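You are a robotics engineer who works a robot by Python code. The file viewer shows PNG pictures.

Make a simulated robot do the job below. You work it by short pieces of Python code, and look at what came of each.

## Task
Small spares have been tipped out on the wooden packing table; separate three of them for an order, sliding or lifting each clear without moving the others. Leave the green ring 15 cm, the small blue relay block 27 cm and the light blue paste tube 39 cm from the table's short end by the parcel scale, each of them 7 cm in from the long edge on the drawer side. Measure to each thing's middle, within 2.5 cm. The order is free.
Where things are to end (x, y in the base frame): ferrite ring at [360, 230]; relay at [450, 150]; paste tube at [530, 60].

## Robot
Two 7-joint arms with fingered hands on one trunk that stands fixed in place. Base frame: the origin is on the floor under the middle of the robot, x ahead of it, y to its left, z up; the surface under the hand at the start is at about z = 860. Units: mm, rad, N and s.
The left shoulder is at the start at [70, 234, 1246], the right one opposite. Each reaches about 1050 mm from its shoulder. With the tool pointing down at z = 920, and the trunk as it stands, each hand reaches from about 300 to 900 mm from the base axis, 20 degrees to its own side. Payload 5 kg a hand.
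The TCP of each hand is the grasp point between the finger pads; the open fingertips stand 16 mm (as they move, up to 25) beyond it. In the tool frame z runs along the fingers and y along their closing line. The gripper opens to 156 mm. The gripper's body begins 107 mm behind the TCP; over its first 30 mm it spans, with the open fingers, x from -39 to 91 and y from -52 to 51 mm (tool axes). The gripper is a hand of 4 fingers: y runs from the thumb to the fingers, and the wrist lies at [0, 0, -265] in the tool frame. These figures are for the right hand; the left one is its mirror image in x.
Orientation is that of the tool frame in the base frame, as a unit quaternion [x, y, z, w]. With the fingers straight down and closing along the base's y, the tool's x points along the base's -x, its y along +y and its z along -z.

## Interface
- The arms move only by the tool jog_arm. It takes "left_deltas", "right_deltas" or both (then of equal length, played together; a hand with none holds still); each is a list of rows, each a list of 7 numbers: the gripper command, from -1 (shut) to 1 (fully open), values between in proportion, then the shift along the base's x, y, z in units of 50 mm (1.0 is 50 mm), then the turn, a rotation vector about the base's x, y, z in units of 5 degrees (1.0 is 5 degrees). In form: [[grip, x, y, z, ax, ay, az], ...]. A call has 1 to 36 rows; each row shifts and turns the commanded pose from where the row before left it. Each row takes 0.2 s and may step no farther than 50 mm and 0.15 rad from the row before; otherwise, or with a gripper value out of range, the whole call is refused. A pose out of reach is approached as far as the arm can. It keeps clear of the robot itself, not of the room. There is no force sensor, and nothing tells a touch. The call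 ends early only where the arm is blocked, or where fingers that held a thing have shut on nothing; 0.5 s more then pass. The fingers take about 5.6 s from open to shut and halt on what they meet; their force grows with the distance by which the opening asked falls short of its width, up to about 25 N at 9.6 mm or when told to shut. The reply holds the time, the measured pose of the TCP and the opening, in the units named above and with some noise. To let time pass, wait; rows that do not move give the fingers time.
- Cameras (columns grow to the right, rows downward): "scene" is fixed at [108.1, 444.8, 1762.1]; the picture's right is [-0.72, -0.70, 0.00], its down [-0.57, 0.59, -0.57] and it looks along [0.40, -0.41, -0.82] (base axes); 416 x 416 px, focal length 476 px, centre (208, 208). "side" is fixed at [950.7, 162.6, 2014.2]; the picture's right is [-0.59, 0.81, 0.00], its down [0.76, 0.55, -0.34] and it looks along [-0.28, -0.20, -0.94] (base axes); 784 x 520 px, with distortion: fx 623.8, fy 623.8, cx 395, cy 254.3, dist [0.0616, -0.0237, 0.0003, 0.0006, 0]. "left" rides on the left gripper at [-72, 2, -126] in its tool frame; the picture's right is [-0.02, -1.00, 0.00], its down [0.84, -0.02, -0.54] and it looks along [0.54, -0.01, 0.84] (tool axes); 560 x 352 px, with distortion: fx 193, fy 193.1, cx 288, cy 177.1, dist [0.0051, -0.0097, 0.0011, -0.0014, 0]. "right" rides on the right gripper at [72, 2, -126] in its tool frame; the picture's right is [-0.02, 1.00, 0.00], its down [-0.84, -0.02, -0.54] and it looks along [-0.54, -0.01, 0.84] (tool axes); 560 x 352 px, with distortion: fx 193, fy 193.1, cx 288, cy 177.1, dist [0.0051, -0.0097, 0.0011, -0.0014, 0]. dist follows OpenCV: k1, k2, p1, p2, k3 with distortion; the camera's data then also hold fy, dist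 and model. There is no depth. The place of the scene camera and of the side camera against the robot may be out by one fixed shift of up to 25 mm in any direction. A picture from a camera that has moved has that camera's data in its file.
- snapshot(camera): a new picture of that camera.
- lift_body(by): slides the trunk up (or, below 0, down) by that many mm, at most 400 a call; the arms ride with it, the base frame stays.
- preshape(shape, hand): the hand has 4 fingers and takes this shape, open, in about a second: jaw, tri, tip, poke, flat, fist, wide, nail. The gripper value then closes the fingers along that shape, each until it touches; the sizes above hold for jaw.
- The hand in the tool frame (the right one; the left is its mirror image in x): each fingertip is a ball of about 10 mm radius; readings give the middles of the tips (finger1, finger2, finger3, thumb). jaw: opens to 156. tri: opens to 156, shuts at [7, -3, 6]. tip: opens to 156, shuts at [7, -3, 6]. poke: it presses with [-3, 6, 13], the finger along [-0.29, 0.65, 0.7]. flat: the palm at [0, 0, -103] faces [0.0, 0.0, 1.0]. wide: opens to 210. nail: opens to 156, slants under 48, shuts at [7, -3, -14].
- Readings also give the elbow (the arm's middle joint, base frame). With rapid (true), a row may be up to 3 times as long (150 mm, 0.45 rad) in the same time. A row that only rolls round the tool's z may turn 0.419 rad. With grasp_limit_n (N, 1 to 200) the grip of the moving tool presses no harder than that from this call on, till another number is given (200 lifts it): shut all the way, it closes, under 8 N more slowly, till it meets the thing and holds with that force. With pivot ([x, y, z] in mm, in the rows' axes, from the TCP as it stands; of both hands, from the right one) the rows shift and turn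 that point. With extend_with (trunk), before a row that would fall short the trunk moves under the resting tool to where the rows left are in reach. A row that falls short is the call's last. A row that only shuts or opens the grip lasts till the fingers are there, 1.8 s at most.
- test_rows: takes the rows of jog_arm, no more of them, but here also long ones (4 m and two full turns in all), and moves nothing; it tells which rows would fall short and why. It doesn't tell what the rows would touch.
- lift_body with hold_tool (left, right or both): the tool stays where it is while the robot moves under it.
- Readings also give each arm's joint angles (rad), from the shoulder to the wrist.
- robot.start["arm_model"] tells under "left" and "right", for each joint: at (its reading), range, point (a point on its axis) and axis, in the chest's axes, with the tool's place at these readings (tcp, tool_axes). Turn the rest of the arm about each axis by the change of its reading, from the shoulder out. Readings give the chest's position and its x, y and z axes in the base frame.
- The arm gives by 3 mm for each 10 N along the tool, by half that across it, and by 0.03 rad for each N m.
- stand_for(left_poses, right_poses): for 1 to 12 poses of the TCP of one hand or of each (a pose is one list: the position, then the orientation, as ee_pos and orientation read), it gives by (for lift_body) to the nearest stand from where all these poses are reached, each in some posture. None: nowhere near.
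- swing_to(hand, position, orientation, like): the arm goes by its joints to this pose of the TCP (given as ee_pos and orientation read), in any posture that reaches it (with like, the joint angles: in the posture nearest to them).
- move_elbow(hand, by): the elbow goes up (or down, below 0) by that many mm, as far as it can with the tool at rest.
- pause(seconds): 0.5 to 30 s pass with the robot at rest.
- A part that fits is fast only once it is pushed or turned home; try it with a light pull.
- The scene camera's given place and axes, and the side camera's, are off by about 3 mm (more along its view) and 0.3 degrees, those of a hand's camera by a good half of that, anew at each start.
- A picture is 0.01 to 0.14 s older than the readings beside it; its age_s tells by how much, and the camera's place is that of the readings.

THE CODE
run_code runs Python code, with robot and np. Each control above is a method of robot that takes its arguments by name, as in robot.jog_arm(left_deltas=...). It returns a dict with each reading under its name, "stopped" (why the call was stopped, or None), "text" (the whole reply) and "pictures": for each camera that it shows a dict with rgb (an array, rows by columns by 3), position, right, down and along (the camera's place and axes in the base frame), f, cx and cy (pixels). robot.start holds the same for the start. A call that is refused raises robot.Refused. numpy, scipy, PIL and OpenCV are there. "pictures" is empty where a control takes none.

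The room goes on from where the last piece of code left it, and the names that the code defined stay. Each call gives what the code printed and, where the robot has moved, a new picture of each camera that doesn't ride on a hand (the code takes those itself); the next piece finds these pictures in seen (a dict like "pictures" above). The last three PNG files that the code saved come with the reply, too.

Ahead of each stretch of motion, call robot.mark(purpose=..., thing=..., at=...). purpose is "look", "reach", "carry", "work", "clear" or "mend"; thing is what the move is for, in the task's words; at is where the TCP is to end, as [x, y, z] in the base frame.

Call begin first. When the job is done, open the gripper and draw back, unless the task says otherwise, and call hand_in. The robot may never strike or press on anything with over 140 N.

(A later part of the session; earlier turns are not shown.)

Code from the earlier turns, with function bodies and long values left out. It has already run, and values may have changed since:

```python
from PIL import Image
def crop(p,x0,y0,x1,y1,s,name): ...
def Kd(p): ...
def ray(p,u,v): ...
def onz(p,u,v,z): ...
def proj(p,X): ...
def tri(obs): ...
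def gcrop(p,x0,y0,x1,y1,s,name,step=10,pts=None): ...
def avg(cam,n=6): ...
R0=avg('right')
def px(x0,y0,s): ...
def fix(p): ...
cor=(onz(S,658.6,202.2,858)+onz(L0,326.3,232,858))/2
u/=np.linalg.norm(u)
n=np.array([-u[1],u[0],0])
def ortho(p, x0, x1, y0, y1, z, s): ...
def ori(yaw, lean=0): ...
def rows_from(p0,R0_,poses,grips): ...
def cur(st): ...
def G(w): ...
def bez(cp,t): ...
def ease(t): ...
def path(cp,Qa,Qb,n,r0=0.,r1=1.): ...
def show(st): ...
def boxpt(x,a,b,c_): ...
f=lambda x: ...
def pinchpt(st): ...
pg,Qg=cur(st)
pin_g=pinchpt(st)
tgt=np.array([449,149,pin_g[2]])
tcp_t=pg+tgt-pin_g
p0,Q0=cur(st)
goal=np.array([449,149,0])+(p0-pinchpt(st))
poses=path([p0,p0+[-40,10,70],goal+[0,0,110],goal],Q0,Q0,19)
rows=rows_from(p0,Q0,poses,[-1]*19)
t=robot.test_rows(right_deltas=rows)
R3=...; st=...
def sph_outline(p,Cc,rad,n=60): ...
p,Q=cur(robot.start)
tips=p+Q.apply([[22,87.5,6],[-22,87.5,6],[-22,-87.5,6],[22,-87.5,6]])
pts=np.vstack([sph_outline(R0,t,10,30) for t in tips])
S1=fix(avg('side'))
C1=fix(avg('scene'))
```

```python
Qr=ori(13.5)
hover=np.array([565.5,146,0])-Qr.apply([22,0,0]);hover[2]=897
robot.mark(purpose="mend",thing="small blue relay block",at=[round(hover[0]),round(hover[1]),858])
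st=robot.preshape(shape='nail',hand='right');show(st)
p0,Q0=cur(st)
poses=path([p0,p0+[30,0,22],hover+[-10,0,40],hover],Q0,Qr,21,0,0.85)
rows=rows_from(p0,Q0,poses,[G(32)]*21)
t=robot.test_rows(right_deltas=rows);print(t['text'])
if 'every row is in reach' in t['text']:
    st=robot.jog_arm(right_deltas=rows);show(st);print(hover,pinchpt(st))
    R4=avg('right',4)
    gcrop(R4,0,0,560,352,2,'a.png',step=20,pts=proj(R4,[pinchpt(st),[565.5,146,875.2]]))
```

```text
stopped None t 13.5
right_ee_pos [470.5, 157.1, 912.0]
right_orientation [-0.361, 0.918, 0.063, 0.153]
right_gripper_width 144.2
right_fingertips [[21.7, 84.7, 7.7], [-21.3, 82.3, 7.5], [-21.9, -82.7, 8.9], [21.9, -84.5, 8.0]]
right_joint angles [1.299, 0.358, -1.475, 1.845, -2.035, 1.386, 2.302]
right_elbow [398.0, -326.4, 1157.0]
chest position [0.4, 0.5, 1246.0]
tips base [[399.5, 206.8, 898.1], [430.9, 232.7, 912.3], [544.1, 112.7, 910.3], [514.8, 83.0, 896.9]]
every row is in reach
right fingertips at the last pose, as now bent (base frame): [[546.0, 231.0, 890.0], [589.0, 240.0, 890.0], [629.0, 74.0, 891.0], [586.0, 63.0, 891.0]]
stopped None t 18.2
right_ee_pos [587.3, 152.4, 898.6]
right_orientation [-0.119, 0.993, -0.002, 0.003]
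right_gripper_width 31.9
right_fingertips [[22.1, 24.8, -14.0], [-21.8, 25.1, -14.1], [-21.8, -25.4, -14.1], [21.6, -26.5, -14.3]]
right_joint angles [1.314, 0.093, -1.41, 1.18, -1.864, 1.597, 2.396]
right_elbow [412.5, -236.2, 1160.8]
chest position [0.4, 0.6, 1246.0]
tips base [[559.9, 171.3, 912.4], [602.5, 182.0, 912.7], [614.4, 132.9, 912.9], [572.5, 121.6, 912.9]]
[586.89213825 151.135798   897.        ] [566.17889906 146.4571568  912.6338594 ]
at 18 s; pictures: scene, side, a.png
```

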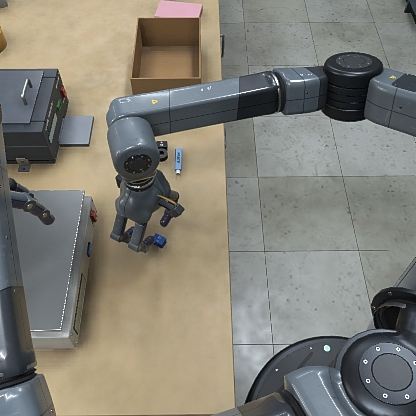

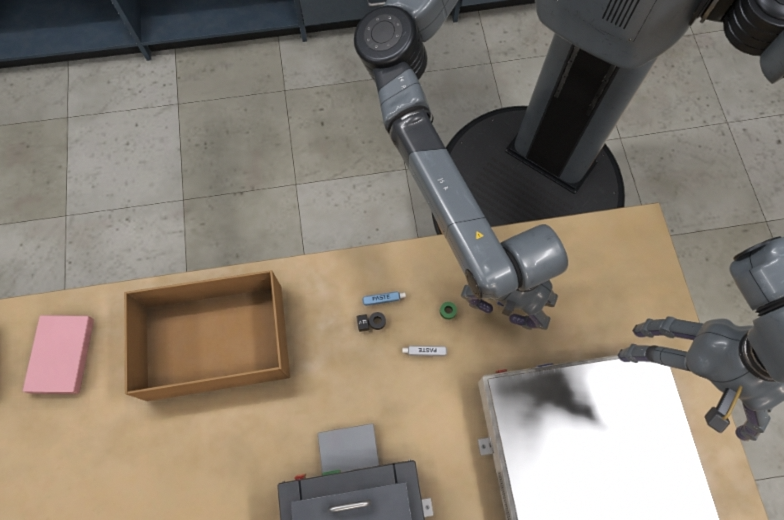

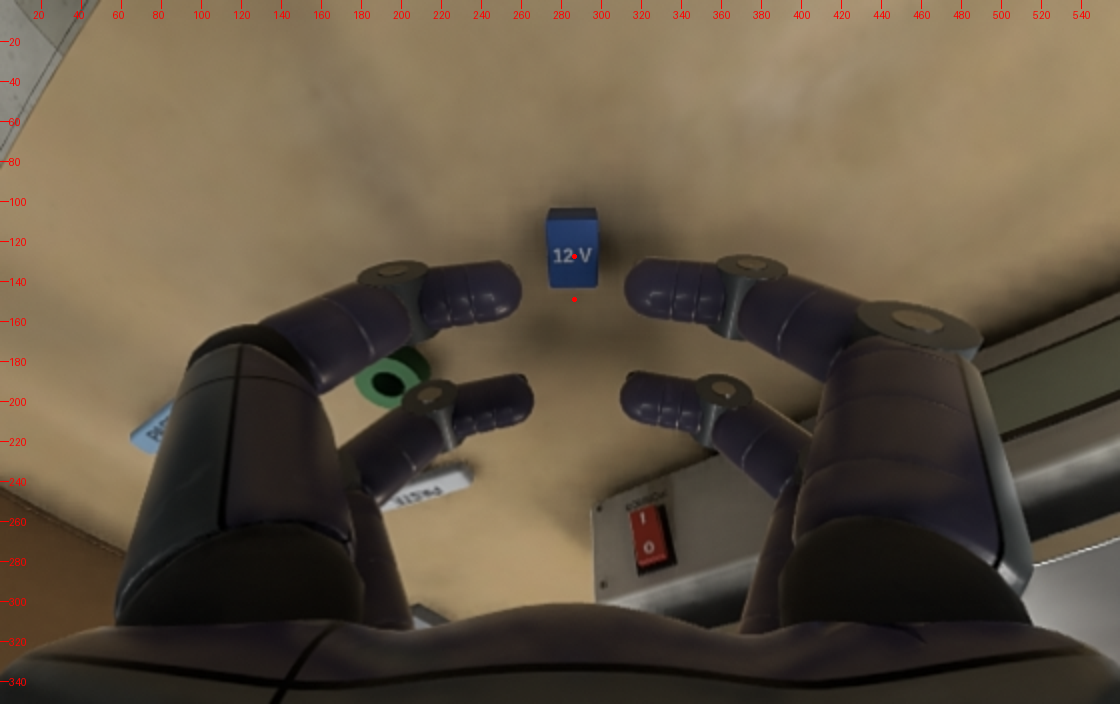

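```python
p,Q=cur(st)
def ontoolx(pic,u,v,x):
    o,r=ray(pic,u,v);o=Q.inv().apply(o-p);r=Q.inv().apply(r);return (o+r*(x-o[0])/r[0]).round(1)
for uv in [(375.5,132),(460,160),(195.5,134)]: print(uv,ontoolx(R4,*uv,33))
for uv in [(361.5,194),(213.5,196)]: print(uv,ontoolx(R4,*uv,-11))
q=dict(R4);q['rgb']=np.clip((R4['rgb']/255.)**0.6*255,0,255).astype(np.uint8)
gcrop(q,170,95,400,235,5,'a.png')
gcrop(seen['scene'],95,180,195,270,10,'b.png')
print(onz(R4,193.5,191,871),Q.inv().apply(np.array([648.6,72.6,871])-p))
for uv in [(272.5,109),(299,108.5),(274,143.3),(298,143)]: print(onz(R4,*uv,875.2))
```

```text
(375.5, 132) [ 33.   50.3 -17.9]
(460, 160) [ 33.   72.5 -52.9]
(195.5, 134) [ 33.  -54.6 -14.6]
(361.5, 194) [-11.   49.9 -18.9]
(213.5, 196) [-11.  -53.1 -18. ]
[649.19253707  69.7458416  871.        ] [-40.55566999 -91.89377409  28.25352926]
[553.84326546 132.56082364 875.2       ]
[549.25623558 151.69324542 875.2       ]
[580.5347295  138.39892208 875.2       ]
[576.03341054 157.55672443 875.2       ]
at 18 s; pictures: a.png, b.png
```

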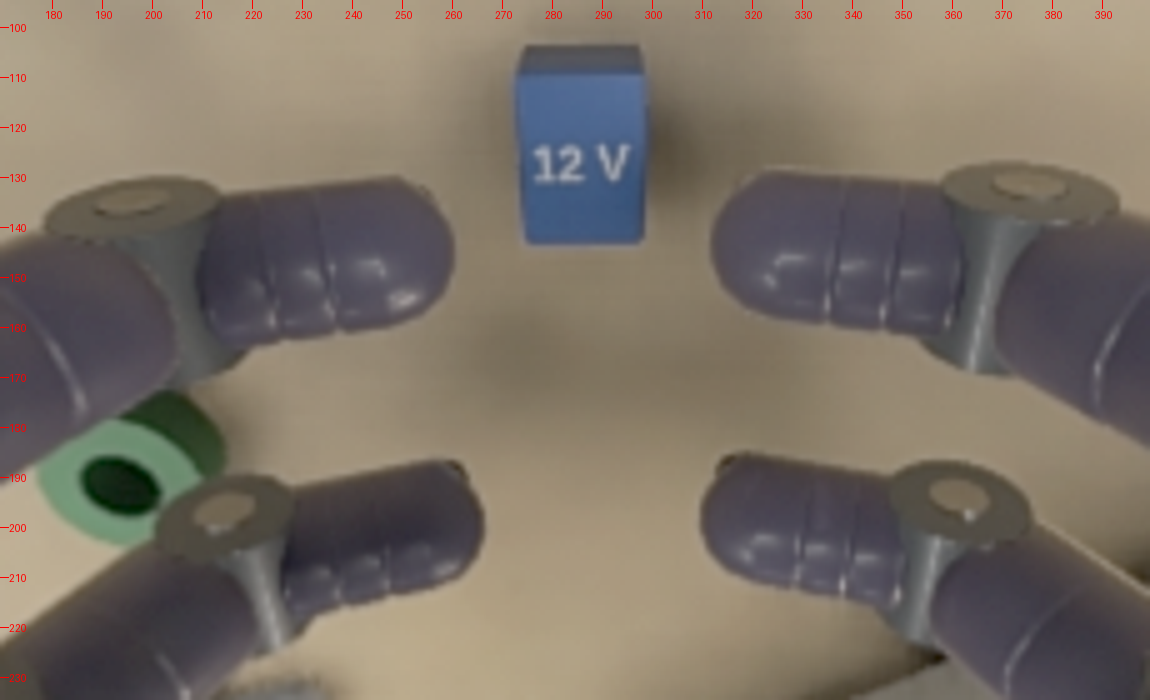

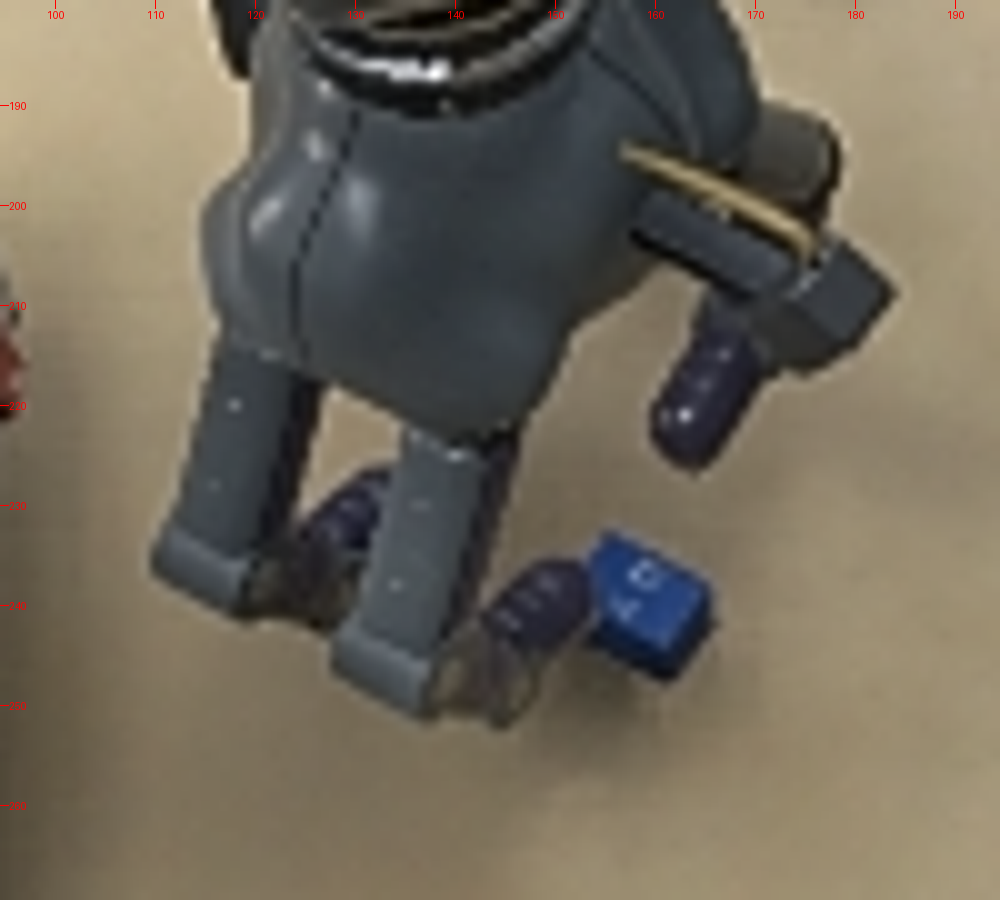

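```python
p0,Q0=cur(st)
goal=p0+np.array([564.8,145.9,869.5])-pinchpt(st)
poses=path([p0,goal],Q0,Q0,5)
st=robot.jog_arm(right_deltas=rows_from(p0,Q0,poses,[G(32)]*5));show(st);print(goal,pinchpt(st),st['chest axes'])
R5=avg('right',3)
gcrop(R5,200,90,380,220,6,'a.png',pts=proj(R5,[pinchpt(st),[564.8,145.9,875.2]]))
```

```text
stopped None t 19.7
right_ee_pos [586.7, 153.0, 855.6]
right_orientation [-0.12, 0.993, -0.002, 0.003]
right_gripper_width 31.9
right_fingertips [[22.1, 24.8, -14.0], [-21.8, 25.1, -14.1], [-21.8, -25.4, -14.1], [22.1, -25.2, -14.3]]
right_joint angles [1.267, 0.087, -1.443, 1.154, -1.892, 1.538, 2.384]
right_elbow [406.5, -233.2, 1143.7]
chest position [0.2, 0.4, 1246.1]
tips base [[559.2, 171.9, 869.4], [601.8, 182.6, 869.7], [613.8, 133.6, 869.9], [571.1, 123.3, 869.9]]
[585.92110094 151.8428432  855.4661406 ] [565.19316766 147.58704858 869.62956234] [[1.0, -0.0001, 0.0], [0.0001, 1.0, 0.0], [0.0, 0.0, 1.0]]
at 20 s; pictures: scene, side, a.png
```

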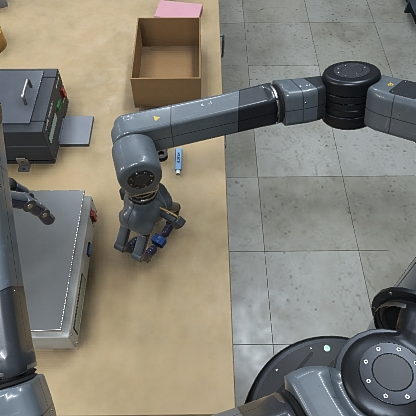

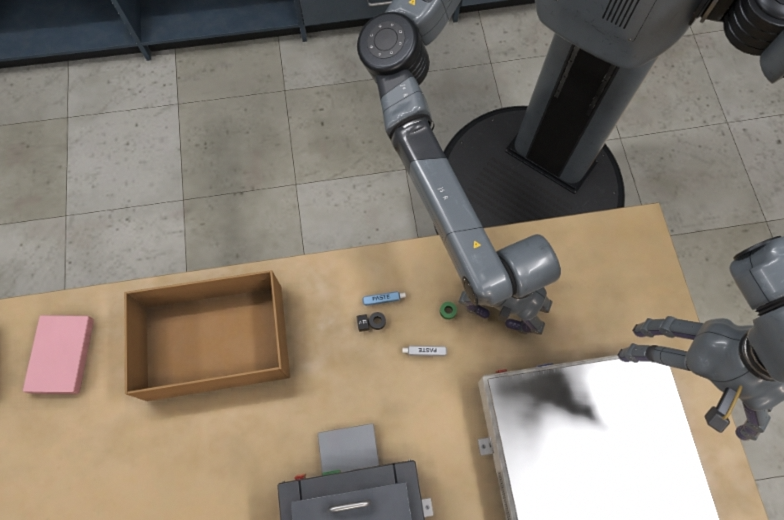

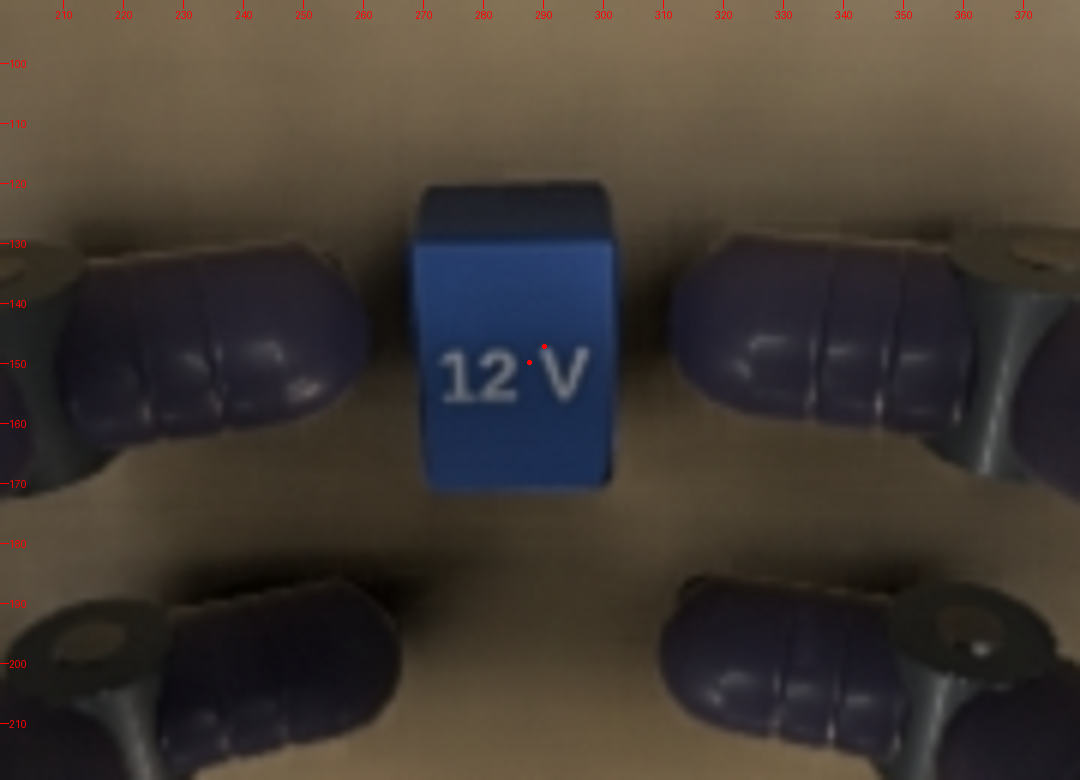

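```python
st=robot.jog_arm(right_deltas=[[-1,0,-0.5/50,-1.6/50,0,0,0],[-1,0,0,0,0,0,0],[-1,0,0,0,0,0,0],[-1,0,0,0,0,0,0]],grasp_limit_n=5);show(st);print(pinchpt(st),st['chest axes'])
R5=avg('right',3)
gcrop(R5,200,90,380,220,6,'a.png',pts=proj(R5,[pinchpt(st),[564.8,145.9,875.2]]))
```

```text
stopped None t 21.0
right_ee_pos [586.7, 152.6, 855.4]
right_orientation [-0.12, 0.993, -0.002, 0.003]
right_gripper_width 12.2
right_fingertips [[22.0, 18.4, -13.9], [-22.1, 9.8, -14.6], [-22.4, -8.6, -13.8], [21.6, -19.8, -14.1]]
right_joint angles [1.267, 0.089, -1.443, 1.155, -1.892, 1.538, 2.384]
right_elbow [406.5, -233.2, 1143.7]
chest position [0.9, -0.0, 1245.5]
tips base [[560.9, 165.3, 869.1], [605.7, 167.4, 870.1], [610.4, 149.6, 869.4], [570.3, 128.3, 869.5]]
[565.60459048 146.77242494 869.2835538 ] [[1.0, 0.0, 0.0002], [0.0, 1.0, -0.0001], [-0.0002, 0.0001, 1.0]]
at 21 s; pictures: scene, side, a.png
```

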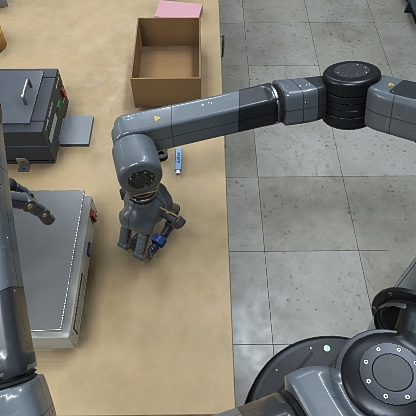

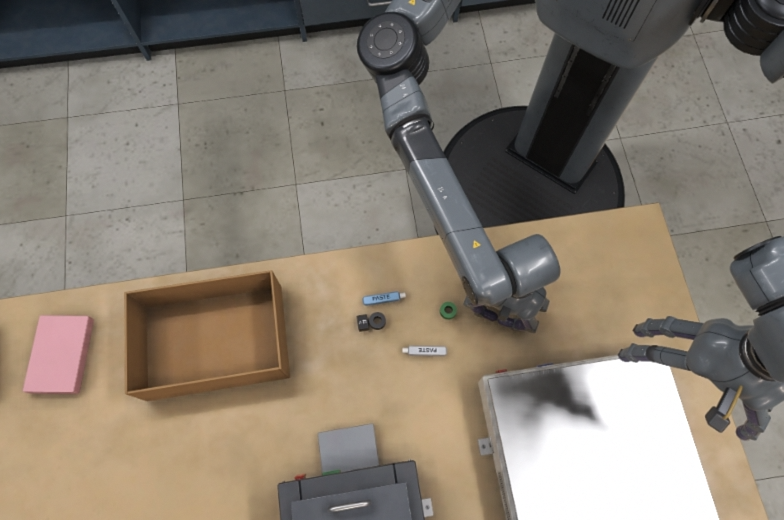

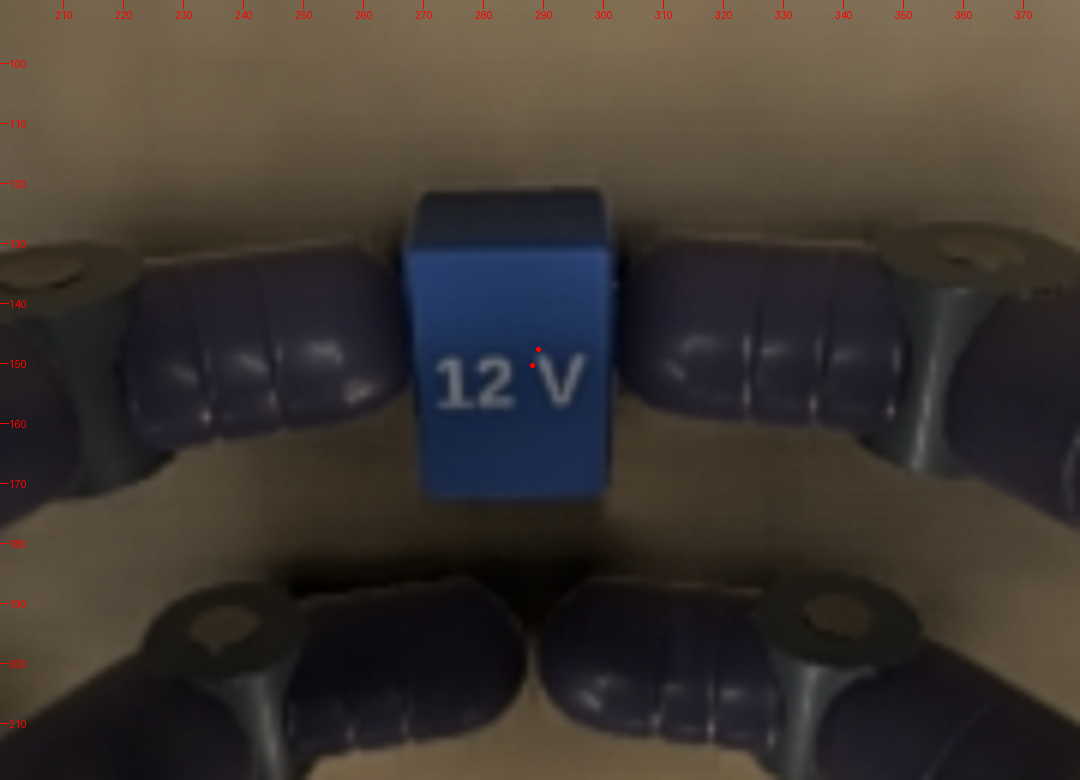

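```python
def lowpath(cp,Qa,Qb,n,z0,zc,z1,r0=0.,r1=1.):
    # cp: xy control points of the pinch point; returns TCP poses
    ps=path([[*c_,0] for c_ in cp],Qa,Qb,n,r0,r1)
    ps=[(np.array([*cp[0],0.]),Qa)]+ps+[ps[-1]]
    zs=[z0+(zc-z0)*0.7]+[zc]*(n-2)+[z1+(zc-z1)*0.8,z1+(zc-z1)*0.35,z1]
    out=[]
    for (q,Q),z in zip(ps,zs):
        t=q-Q.apply([22,0,0]);t[2]=z;out.append((t,Q))
    return out
p0,Q0=cur(st);p0[2]=854.0
a=(p0+Q0.apply([22,0,0]))[:2]
poses=lowpath([a,[449,148.5]],Q0,ori(45),9,854,864,855.9)
rows=rows_from(p0,Q0,poses,[-1]*len(poses))
t=robot.test_rows(right_deltas=rows);print(t['text'])
if 'every row is in reach' in t['text']:
    robot.mark(purpose="carry",thing="small blue relay block",at=poses[-1][0].round().tolist())
    st=robot.jog_arm(right_deltas=rows);show(st);print(poses[-1][0],pinchpt(st))
    R5=avg('right',3)
    gcrop(R5,200,90,380,220,6,'a.png',pts=proj(R5,[pinchpt(st)]))
```

```text
every row is in reach
right fingertips at the last pose, as now bent (base frame): [[436.0, 160.0, 869.0], [473.0, 185.0, 869.0], [486.0, 172.0, 869.0], [463.0, 133.0, 869.0]]
stopped None t 23.6
right_ee_pos [464.1, 162.3, 855.3]
right_orientation [-0.381, 0.925, 0.001, -0.003]
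right_gripper_width 7.9
right_fingertips [[22.0, 18.4, -13.9], [-22.0, 7.8, -14.6], [-22.0, -7.4, -14.2], [21.3, -16.9, -14.7]]
right_joint angles [1.255, 0.159, -1.518, 1.508, -1.878, 1.553, 2.131]
right_elbow [406.8, -254.9, 1139.2]
chest position [1.2, -0.1, 1245.6]
tips base [[435.6, 159.9, 869.4], [474.3, 183.3, 869.8], [485.0, 172.5, 869.4], [461.0, 135.3, 870.0]]
[464.55634919 164.05634919 855.9       ] [448.2928387  147.59066503 869.70639151]
at 24 s; pictures: scene, side, a.png
```

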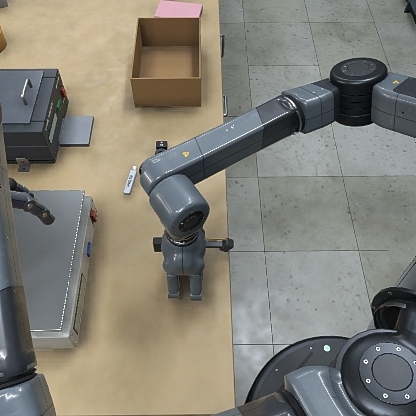

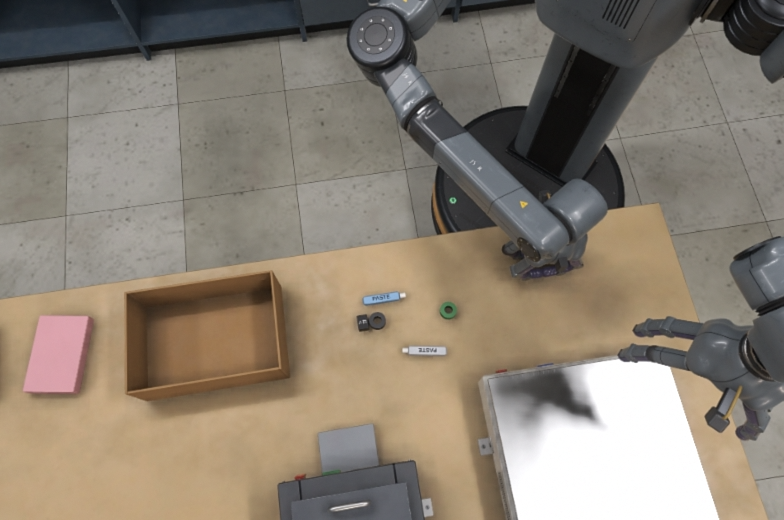

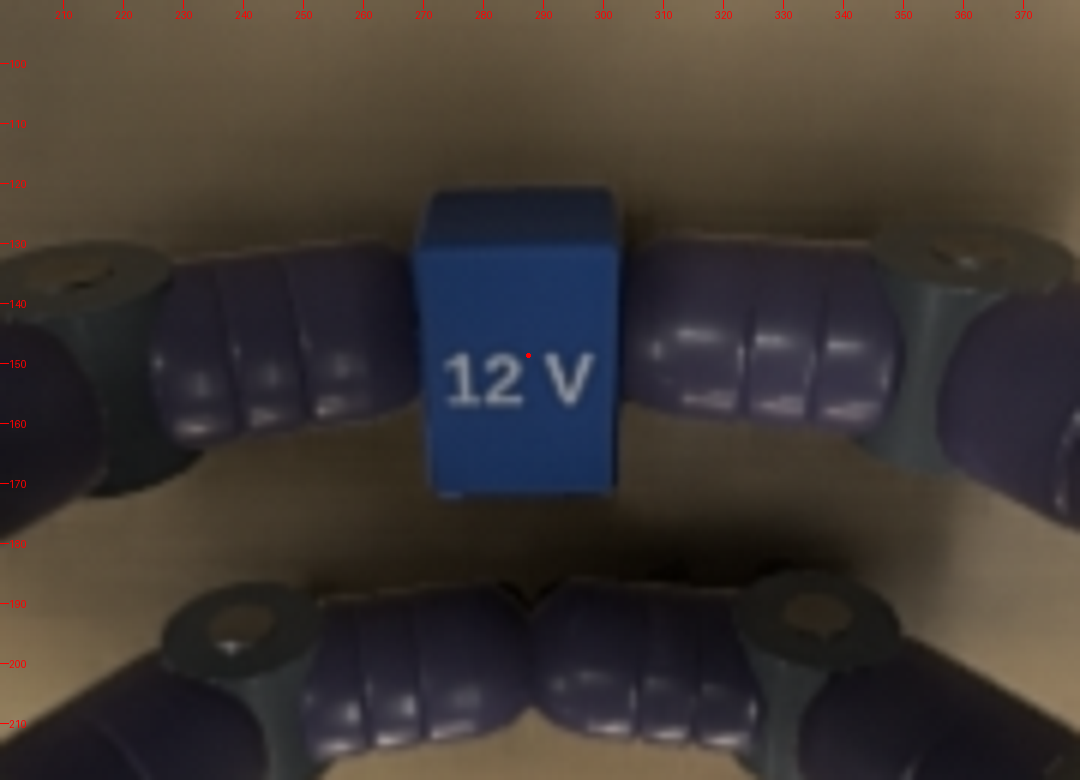

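```python
p0,Q0=cur(st)
Qn=ori(35);hover=np.array([648.6,72.2,0])-Qn.apply([22,0,0]);hover[2]=884
robot.mark(purpose="clear",thing="small blue relay block",at=(p0+[0,0,26]).round().tolist())
st=robot.jog_arm(right_deltas=[[G(34),0,0,0,0,0,0],[G(34),0,0,8/50,0,0,0],[G(34),0,0,18/50,0,0,0]]);show(st)
p0,Q0=cur(st)
poses=path([p0,p0+[10,-5,25],hover+[-10,5,25],hover],Q0,Qn,9)
rows=rows_from(p0,Q0,poses,[G(43)]*len(poses))
t=robot.test_rows(right_deltas=rows);print(t['text'])
if 'every row is in reach' in t['text'] and st['stopped'] is None:
    robot.mark(purpose="reach",thing="green ring",at=[round(hover[0]),round(hover[1]),855])
    st=robot.jog_arm(right_deltas=rows);show(st);print(hover,pinchpt(st))
    R6=avg('right',4)
    gcrop(R6,0,0,560,352,2,'a.png',step=20,pts=proj(R6,[pinchpt(st),[648.6,72.6,871]]))
    ortho(R6,620,680,40,100,871,12).save('b.png')
```

```text
stopped None t 26.1
right_ee_pos [463.9, 162.4, 882.6]
right_orientation [-0.38, 0.925, 0.001, -0.002]
right_gripper_width 32.3
right_fingertips [[21.8, 26.2, -14.2], [-22.1, 26.2, -14.0], [-22.5, -26.0, -14.2], [21.5, -27.1, -14.5]]
right_joint angles [1.283, 0.162, -1.492, 1.529, -1.854, 1.588, 2.143]
right_elbow [406.5, -256.2, 1149.3]
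chest position [1.3, 0.1, 1245.5]
tips base [[430.0, 165.7, 897.0], [461.3, 196.6, 896.6], [498.2, 159.7, 896.6], [467.7, 128.0, 897.1]]
every row is in reach
right fingertips at the last pose, as now bent (base frame): [[634.0, 94.0, 896.0], [670.0, 119.0, 896.0], [700.0, 77.0, 896.0], [664.0, 51.0, 896.0]]
stopped None t 28.2
right_ee_pos [667.4, 85.5, 880.3]
right_orientation [-0.302, 0.953, 0.0, 0.001]
right_gripper_width 40.5
right_fingertips [[22.1, 31.0, -14.0], [-21.2, 31.0, -14.5], [-22.3, -31.0, -14.0], [22.7, -31.1, -15.2]]
right_joint angles [1.337, 0.152, -1.428, 1.009, -1.822, 1.536, 1.803]
right_elbow [414.5, -254.5, 1168.8]
chest position [1.4, 0.2, 1245.5]
tips base [[631.5, 98.1, 894.2], [666.8, 123.0, 894.8], [703.5, 73.0, 894.4], [666.7, 47.0, 895.5]]
[666.62134497  84.8186816  884.        ] [649.08933335  72.54903323 894.85728157]
at 28 s; pictures: scene, side, a.png, b.png
```

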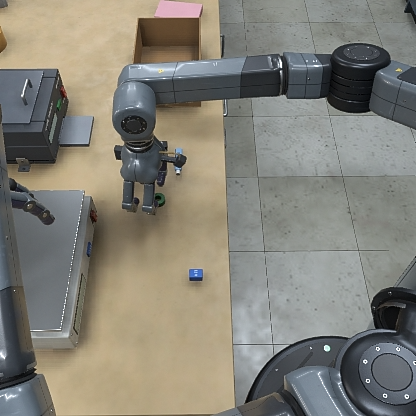

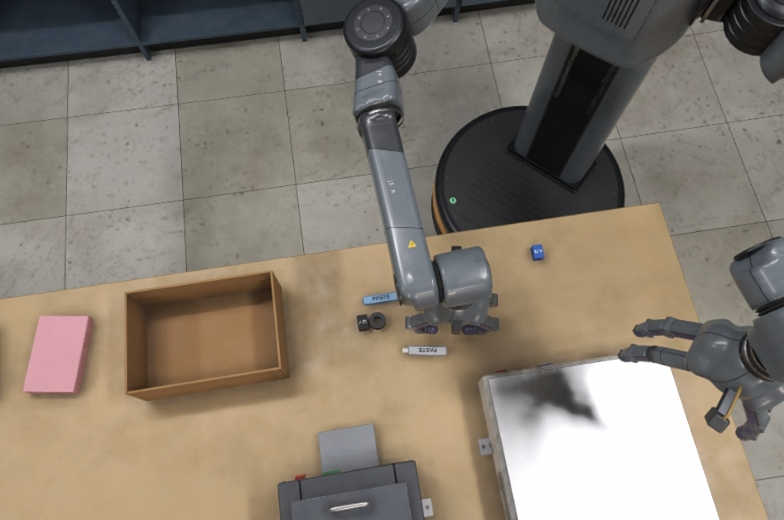

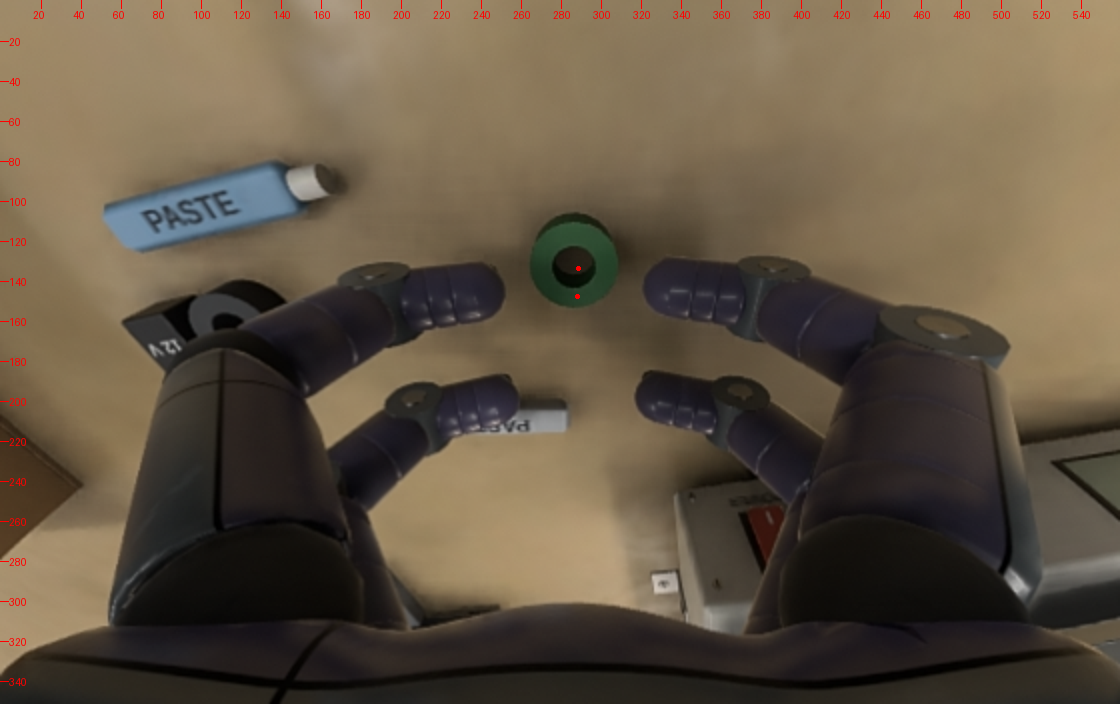

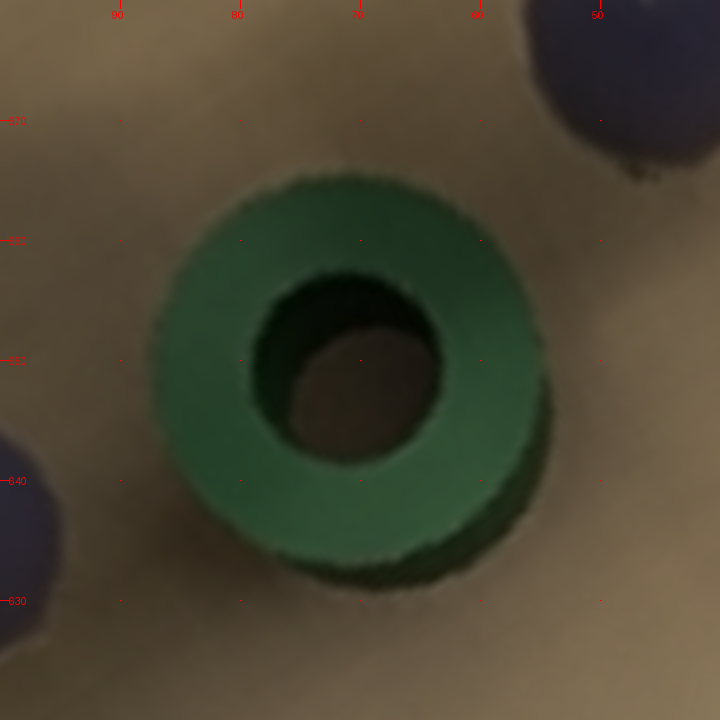

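```python
p0,Q0=cur(st)
goal=p0+[0.2,0.1,-27.8]
poses=path([p0,goal],Q0,Q0,4)
st=robot.jog_arm(right_deltas=rows_from(p0,Q0,poses,[G(43)]*4));show(st);print(goal,pinchpt(st),st['chest axes'])
if st['stopped'] is None and st['right_ee_pos'][2]<857.5:
    st=robot.jog_arm(right_deltas=[[-1,0,0,0,0,0,0]],grasp_limit_n=5);show(st);print(pinchpt(st))
R7=avg('right',3)
gcrop(R7,190,90,390,230,5,'a.png',pts=proj(R7,[pinchpt(st)]))
```

```text
stopped None t 29.3
right_ee_pos [666.1, 86.6, 856.6]
right_orientation [-0.302, 0.953, 0.001, 0.002]
right_gripper_width 40.9
right_fingertips [[22.1, 31.0, -14.0], [-21.2, 31.0, -14.5], [-22.3, -31.0, -14.0], [22.7, -31.1, -15.2]]
right_joint angles [1.307, 0.145, -1.443, 0.99, -1.838, 1.497, 1.794]
right_elbow [413.6, -250.5, 1159.4]
chest position [0.8, 0.2, 1245.6]
tips base [[630.1, 99.2, 870.5], [665.5, 124.1, 871.2], [702.1, 74.1, 870.7], [665.4, 48.1, 871.7]]
[667.6  85.6 852.5] [647.77043139  73.61250728 871.10084299] [[1.0, 0.0, 0.0003], [0.0, 1.0, -0.0003], [-0.0003, 0.0003, 1.0]]
stopped None t 31.6
right_ee_pos [667.4, 85.5, 855.1]
right_orientation [-0.302, 0.953, 0.001, 0.002]
right_gripper_width 14.9
right_fingertips [[21.8, 24.9, -14.2], [-21.9, 7.2, -15.0], [-21.5, -7.8, -15.1], [22.3, -22.0, -13.8]]
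right_joint angles [1.307, 0.145, -1.443, 0.99, -1.838, 1.497, 1.794]
right_elbow [413.6, -250.5, 1159.4]
chest position [1.1, 0.2, 1245.5]
tips base [[635.2, 93.3, 869.2], [681.1, 104.0, 870.2], [689.4, 91.5, 870.3], [661.8, 54.6, 868.8]]
[648.49454773  73.94218255 869.0034431 ]
at 32 s; pictures: scene, side, a.png
```

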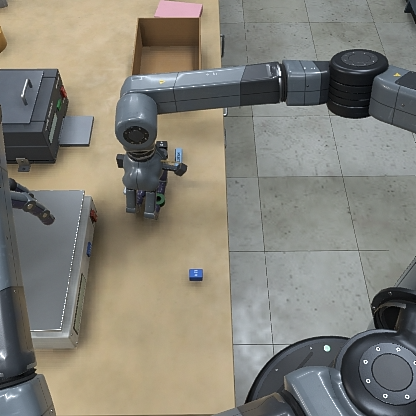

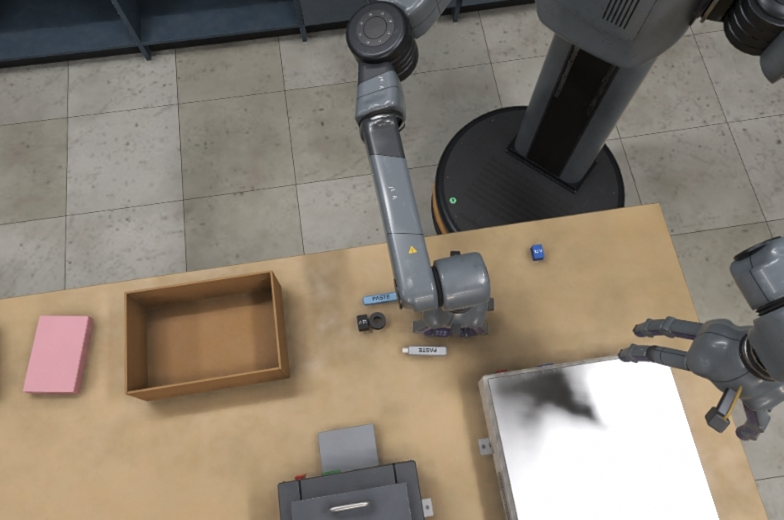

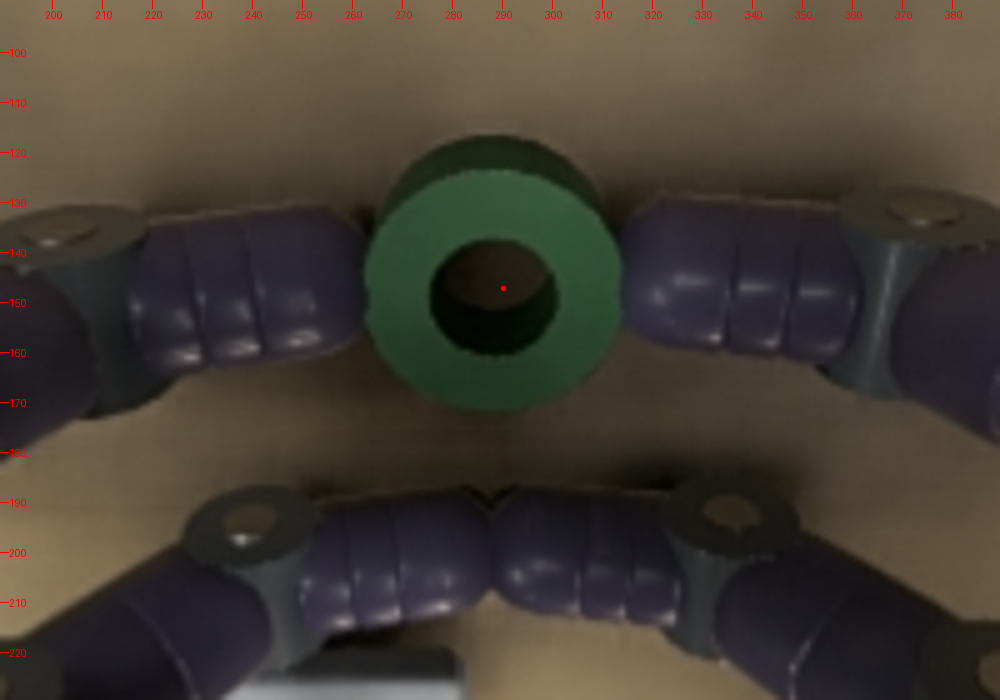

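```python
p0,Q0=cur(st);p0[2]=853.8
a=(p0+Q0.apply([22,0,0]))[:2]
ctrl=(cor+u*180+n*150)[:2]
poses=lowpath([a,ctrl,[362.5,231]],Q0,ori(45),15,853.8,863,855.2)
rows=rows_from(p0,Q0,poses,[-1]*len(poses))
# clearance of the finger footprint to the relay
for q,Q in poses:
    l_=Q.inv().apply(np.array([448,148,q[2]])-q)
    print(q.round(),round(np.hypot(max(abs(l_[0])-38,0),max(abs(l_[1])-66,0))-17),end='; ')
t=robot.test_rows(right_deltas=rows);print(t['text'])
if 'every row is in reach' in t['text']:
    robot.mark(purpose="carry",thing="green ring",at=poses[-1][0].round().tolist())
    st=robot.jog_arm(right_deltas=rows);show(st);print(poses[-1][0],pinchpt(st))
    R7=avg('right',3)
    gcrop(R7,0,0,560,352,2,'a.png',step=20,pts=proj(R7,[pinchpt(st)]))
```

```text
[667.  86. 860.] 136; [664.  89. 863.] 133; [655.  97. 863.] 122; [641. 110. 863.] 107; [623. 126. 863.] 88; [601. 145. 863.] 70; [576. 165. 863.] 56; [549. 186. 863.] 47; [521. 206. 863.] 38; [493. 223. 863.] 28; [464. 238. 863.] 17; [437. 247. 863.] 9; [413. 252. 863.] 17; [394. 251. 863.] 29; [382. 248. 861.] 35; [378. 247. 858.] 36; [378. 247. 855.] 36; every row is in reach
right fingertips at the last pose, as now bent (base frame): [[344.0, 248.0, 870.0], [387.0, 267.0, 871.0], [399.0, 256.0, 871.0], [377.0, 215.0, 870.0]]
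stopped None t 35.3
right_ee_pos [377.1, 246.3, 856.2]
right_orientation [-0.379, 0.925, -0.001, -0.003]
right_gripper_width 13.3
right_fingertips [[21.8, 24.9, -14.2], [-21.6, 8.3, -13.7], [-21.5, -6.7, -14.1], [22.3, -22.0, -13.8]]
right_joint angles [1.243, -0.07, -1.566, 1.464, -1.894, 1.567, 2.325]
right_elbow [401.1, -176.3, 1132.1]
chest position [1.3, 0.4, 1245.5]
tips base [[344.2, 248.8, 870.5], [386.7, 267.4, 869.8], [397.2, 256.7, 870.2], [376.7, 215.0, 870.1]]
[378.05634919 246.55634919 855.2       ] [360.43927864 231.91948771 870.33952722]
at 35 s; pictures: scene, side, a.png
```

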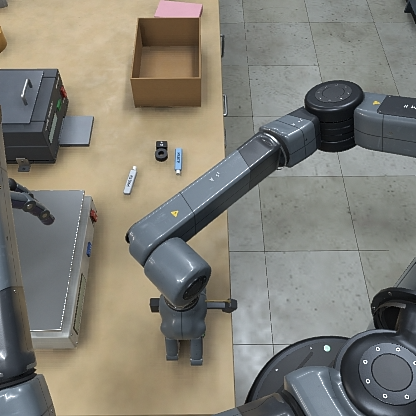

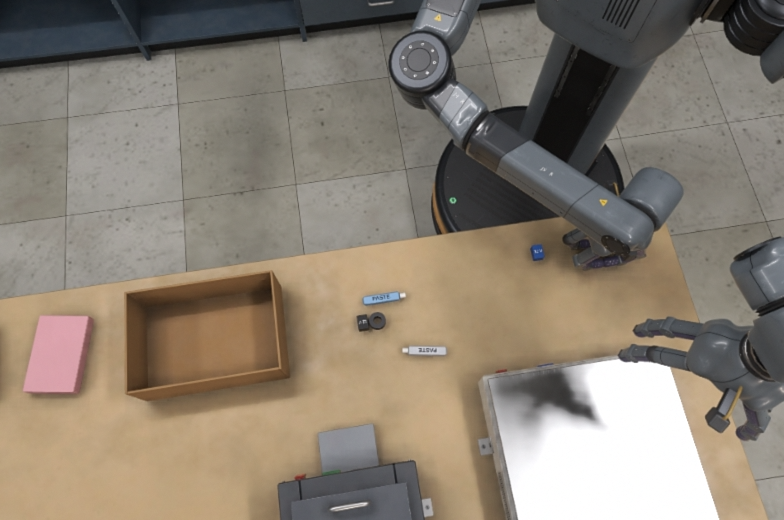

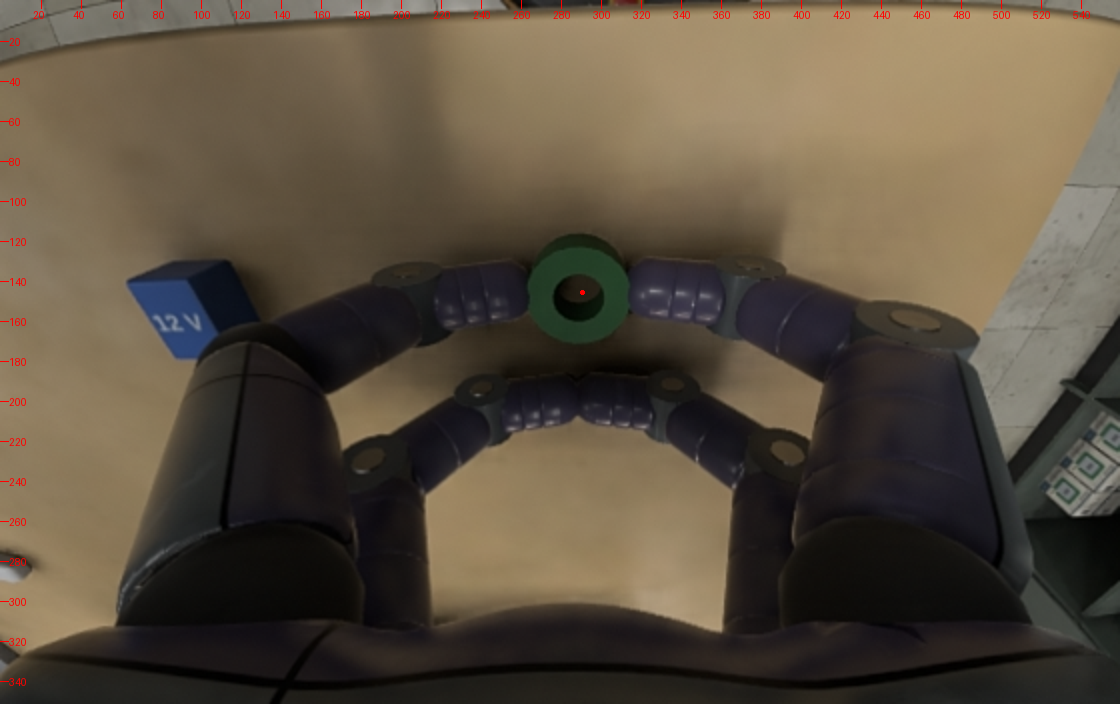

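```python
q=dict(R6);q['rgb']=np.clip((R6['rgb']/255.)**0.7*255,0,255).astype(np.uint8)
gcrop(q,40,65,185,190,7,'a.png')
S2=fix(avg('side'))
Image.fromarray(np.hstack([np.array(ortho(q,660,790,-85,5,870,6)),np.array(ortho(S2,660,790,-85,5,870,6))])).save('b.png')
```

```text
at 35 s; pictures: a.png, b.png
```

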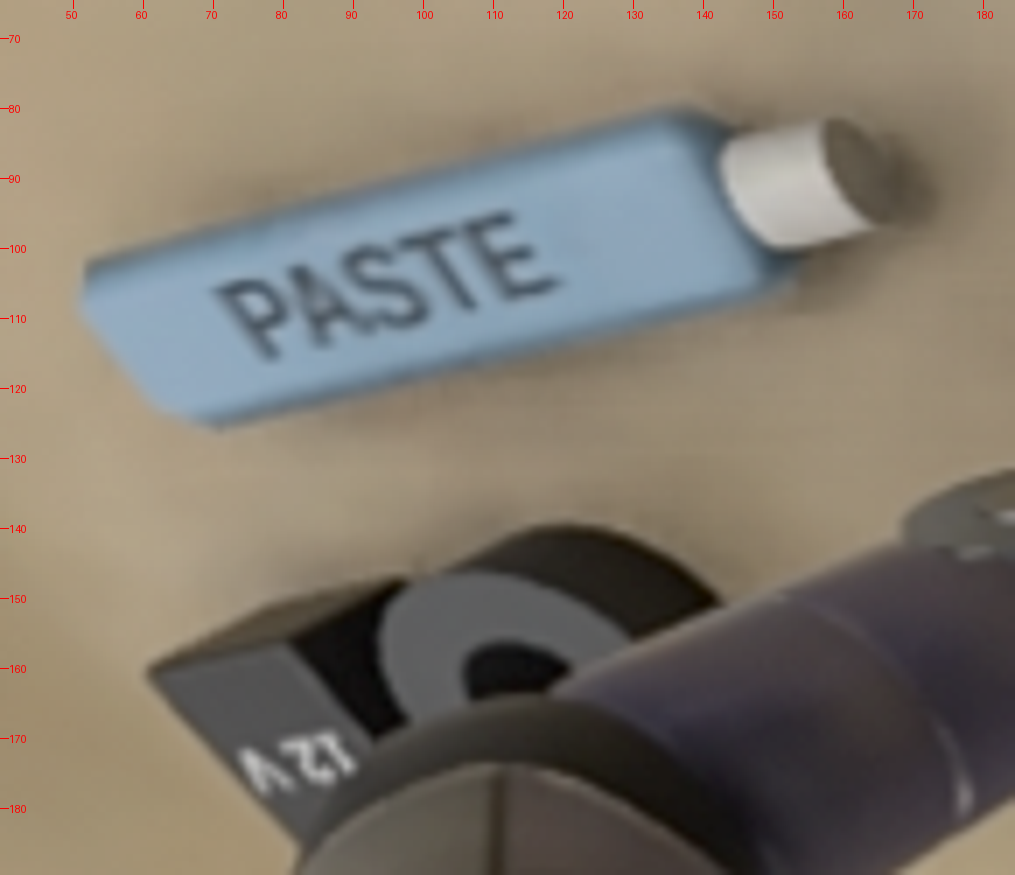

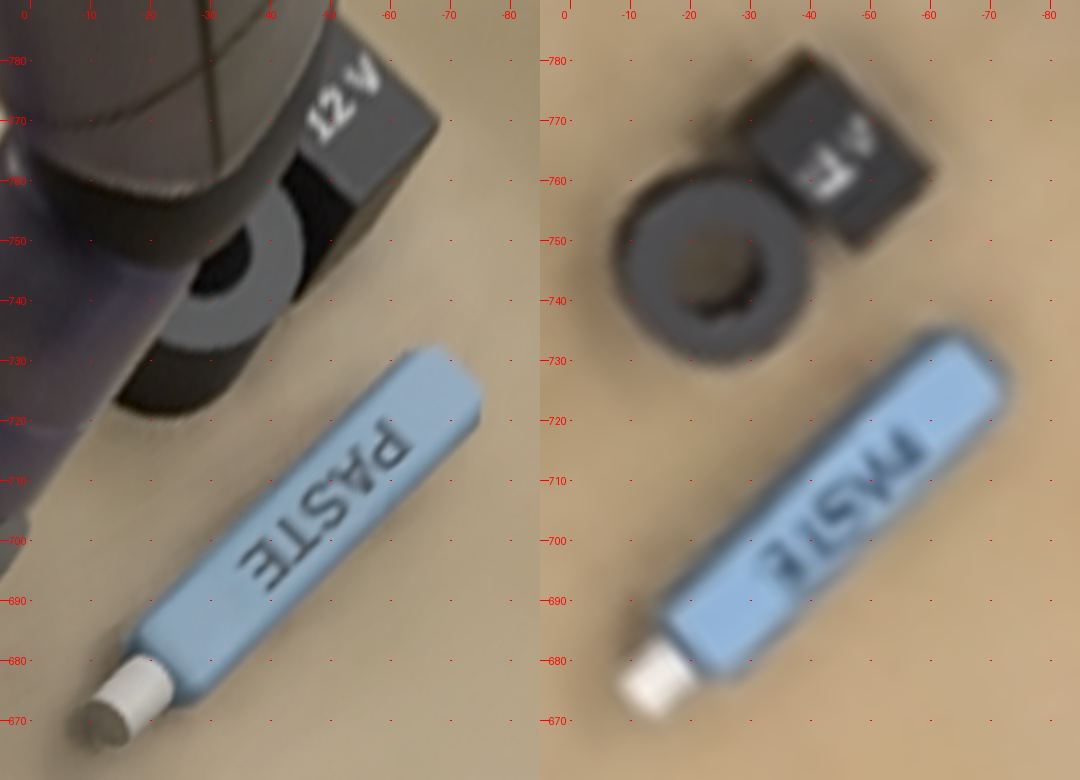

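```python
p0,Q0=cur(st)
Qt=ori(135.5);hover=np.array([691.7,-31.5,0])-Qt.apply([22,0,0]);hover[2]=884
robot.mark(purpose="clear",thing="green ring",at=(p0+[0,0,26]).round().tolist())
st=robot.jog_arm(right_deltas=[[G(44),0,0,0,0,0,0],[G(44),0,0,8/50,0,0,0],[G(44),0,0,18/50,0,0,0]]);show(st)
p0,Q0=cur(st)
poses=path([p0,p0+[15,-10,35],hover+[-15,10,35],hover],Q0,Qt,17)
rows=rows_from(p0,Q0,poses,[G(44)]*2+[G(27)]*15)
zc=855.2+26+hover[2]-p0[2]
t=robot.test_rows(right_deltas=rows);print(t['text'])
if 'every row is in reach' in t['text'] and st['stopped'] is None and st['right_gripper_width']>38:
    robot.mark(purpose="reach",thing="light blue paste tube",at=[round(hover[0]),round(hover[1]),855])
    st=robot.jog_arm(right_deltas=rows);show(st);print(hover,zc,pinchpt(st))
    R8=avg('right',4)
    gcrop(R8,0,0,560,352,2,'a.png',step=20,pts=proj(R8,[pinchpt(st),[691.7,-31.5,869]]))
    ortho(R8,650,790,-90,20,870,7).save('b.png')
```

```text
stopped None t 37.2
right_ee_pos [376.6, 245.8, 881.4]
right_orientation [-0.381, 0.925, -0.003, -0.002]
right_gripper_width 50.8
right_fingertips [[22.1, 42.5, -3.2], [-21.7, 32.5, -14.7], [-21.7, -32.1, -14.5], [22.1, -32.2, -14.3]]
right_joint angles [1.272, -0.073, -1.538, 1.48, -1.869, 1.606, 2.334]
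right_elbow [403.2, -173.0, 1145.1]
chest position [1.1, 0.3, 1245.4]
tips base [[331.0, 260.4, 884.6], [369.1, 284.3, 895.8], [414.6, 238.4, 895.9], [383.6, 207.5, 896.0]]
every row is in reach
right fingertips at the last pose, as now bent (base frame): [[666.0, -58.0, 892.0], [639.0, -23.0, 898.0], [683.0, 23.0, 898.0], [715.0, -8.0, 898.0]]
stopped None t 41.2
right_ee_pos [676.2, -16.3, 883.3]
right_orientation [0.926, -0.378, 0.0, 0.001]
right_gripper_width 26.4
right_fingertips [[22.1, 21.9, -14.0], [-22.4, 22.5, -14.1], [-22.3, -23.2, -14.5], [21.8, -22.3, -12.7]]
right_joint angles [1.384, 0.387, -1.506, 1.164, -1.724, 1.497, -0.019]
right_elbow [402.2, -336.1, 1183.8]
chest position [1.4, -0.0, 1245.3]
tips base [[676.7, -47.4, 897.4], [644.5, -16.7, 897.4], [676.5, 15.9, 897.7], [707.4, -15.6, 896.0]]
[676.00849012 -16.07999619 884.        ] 883.8000000000001 [692.02970563 -31.49310209 896.66619125]
at 41 s; pictures: scene, side, a.png, b.png
```

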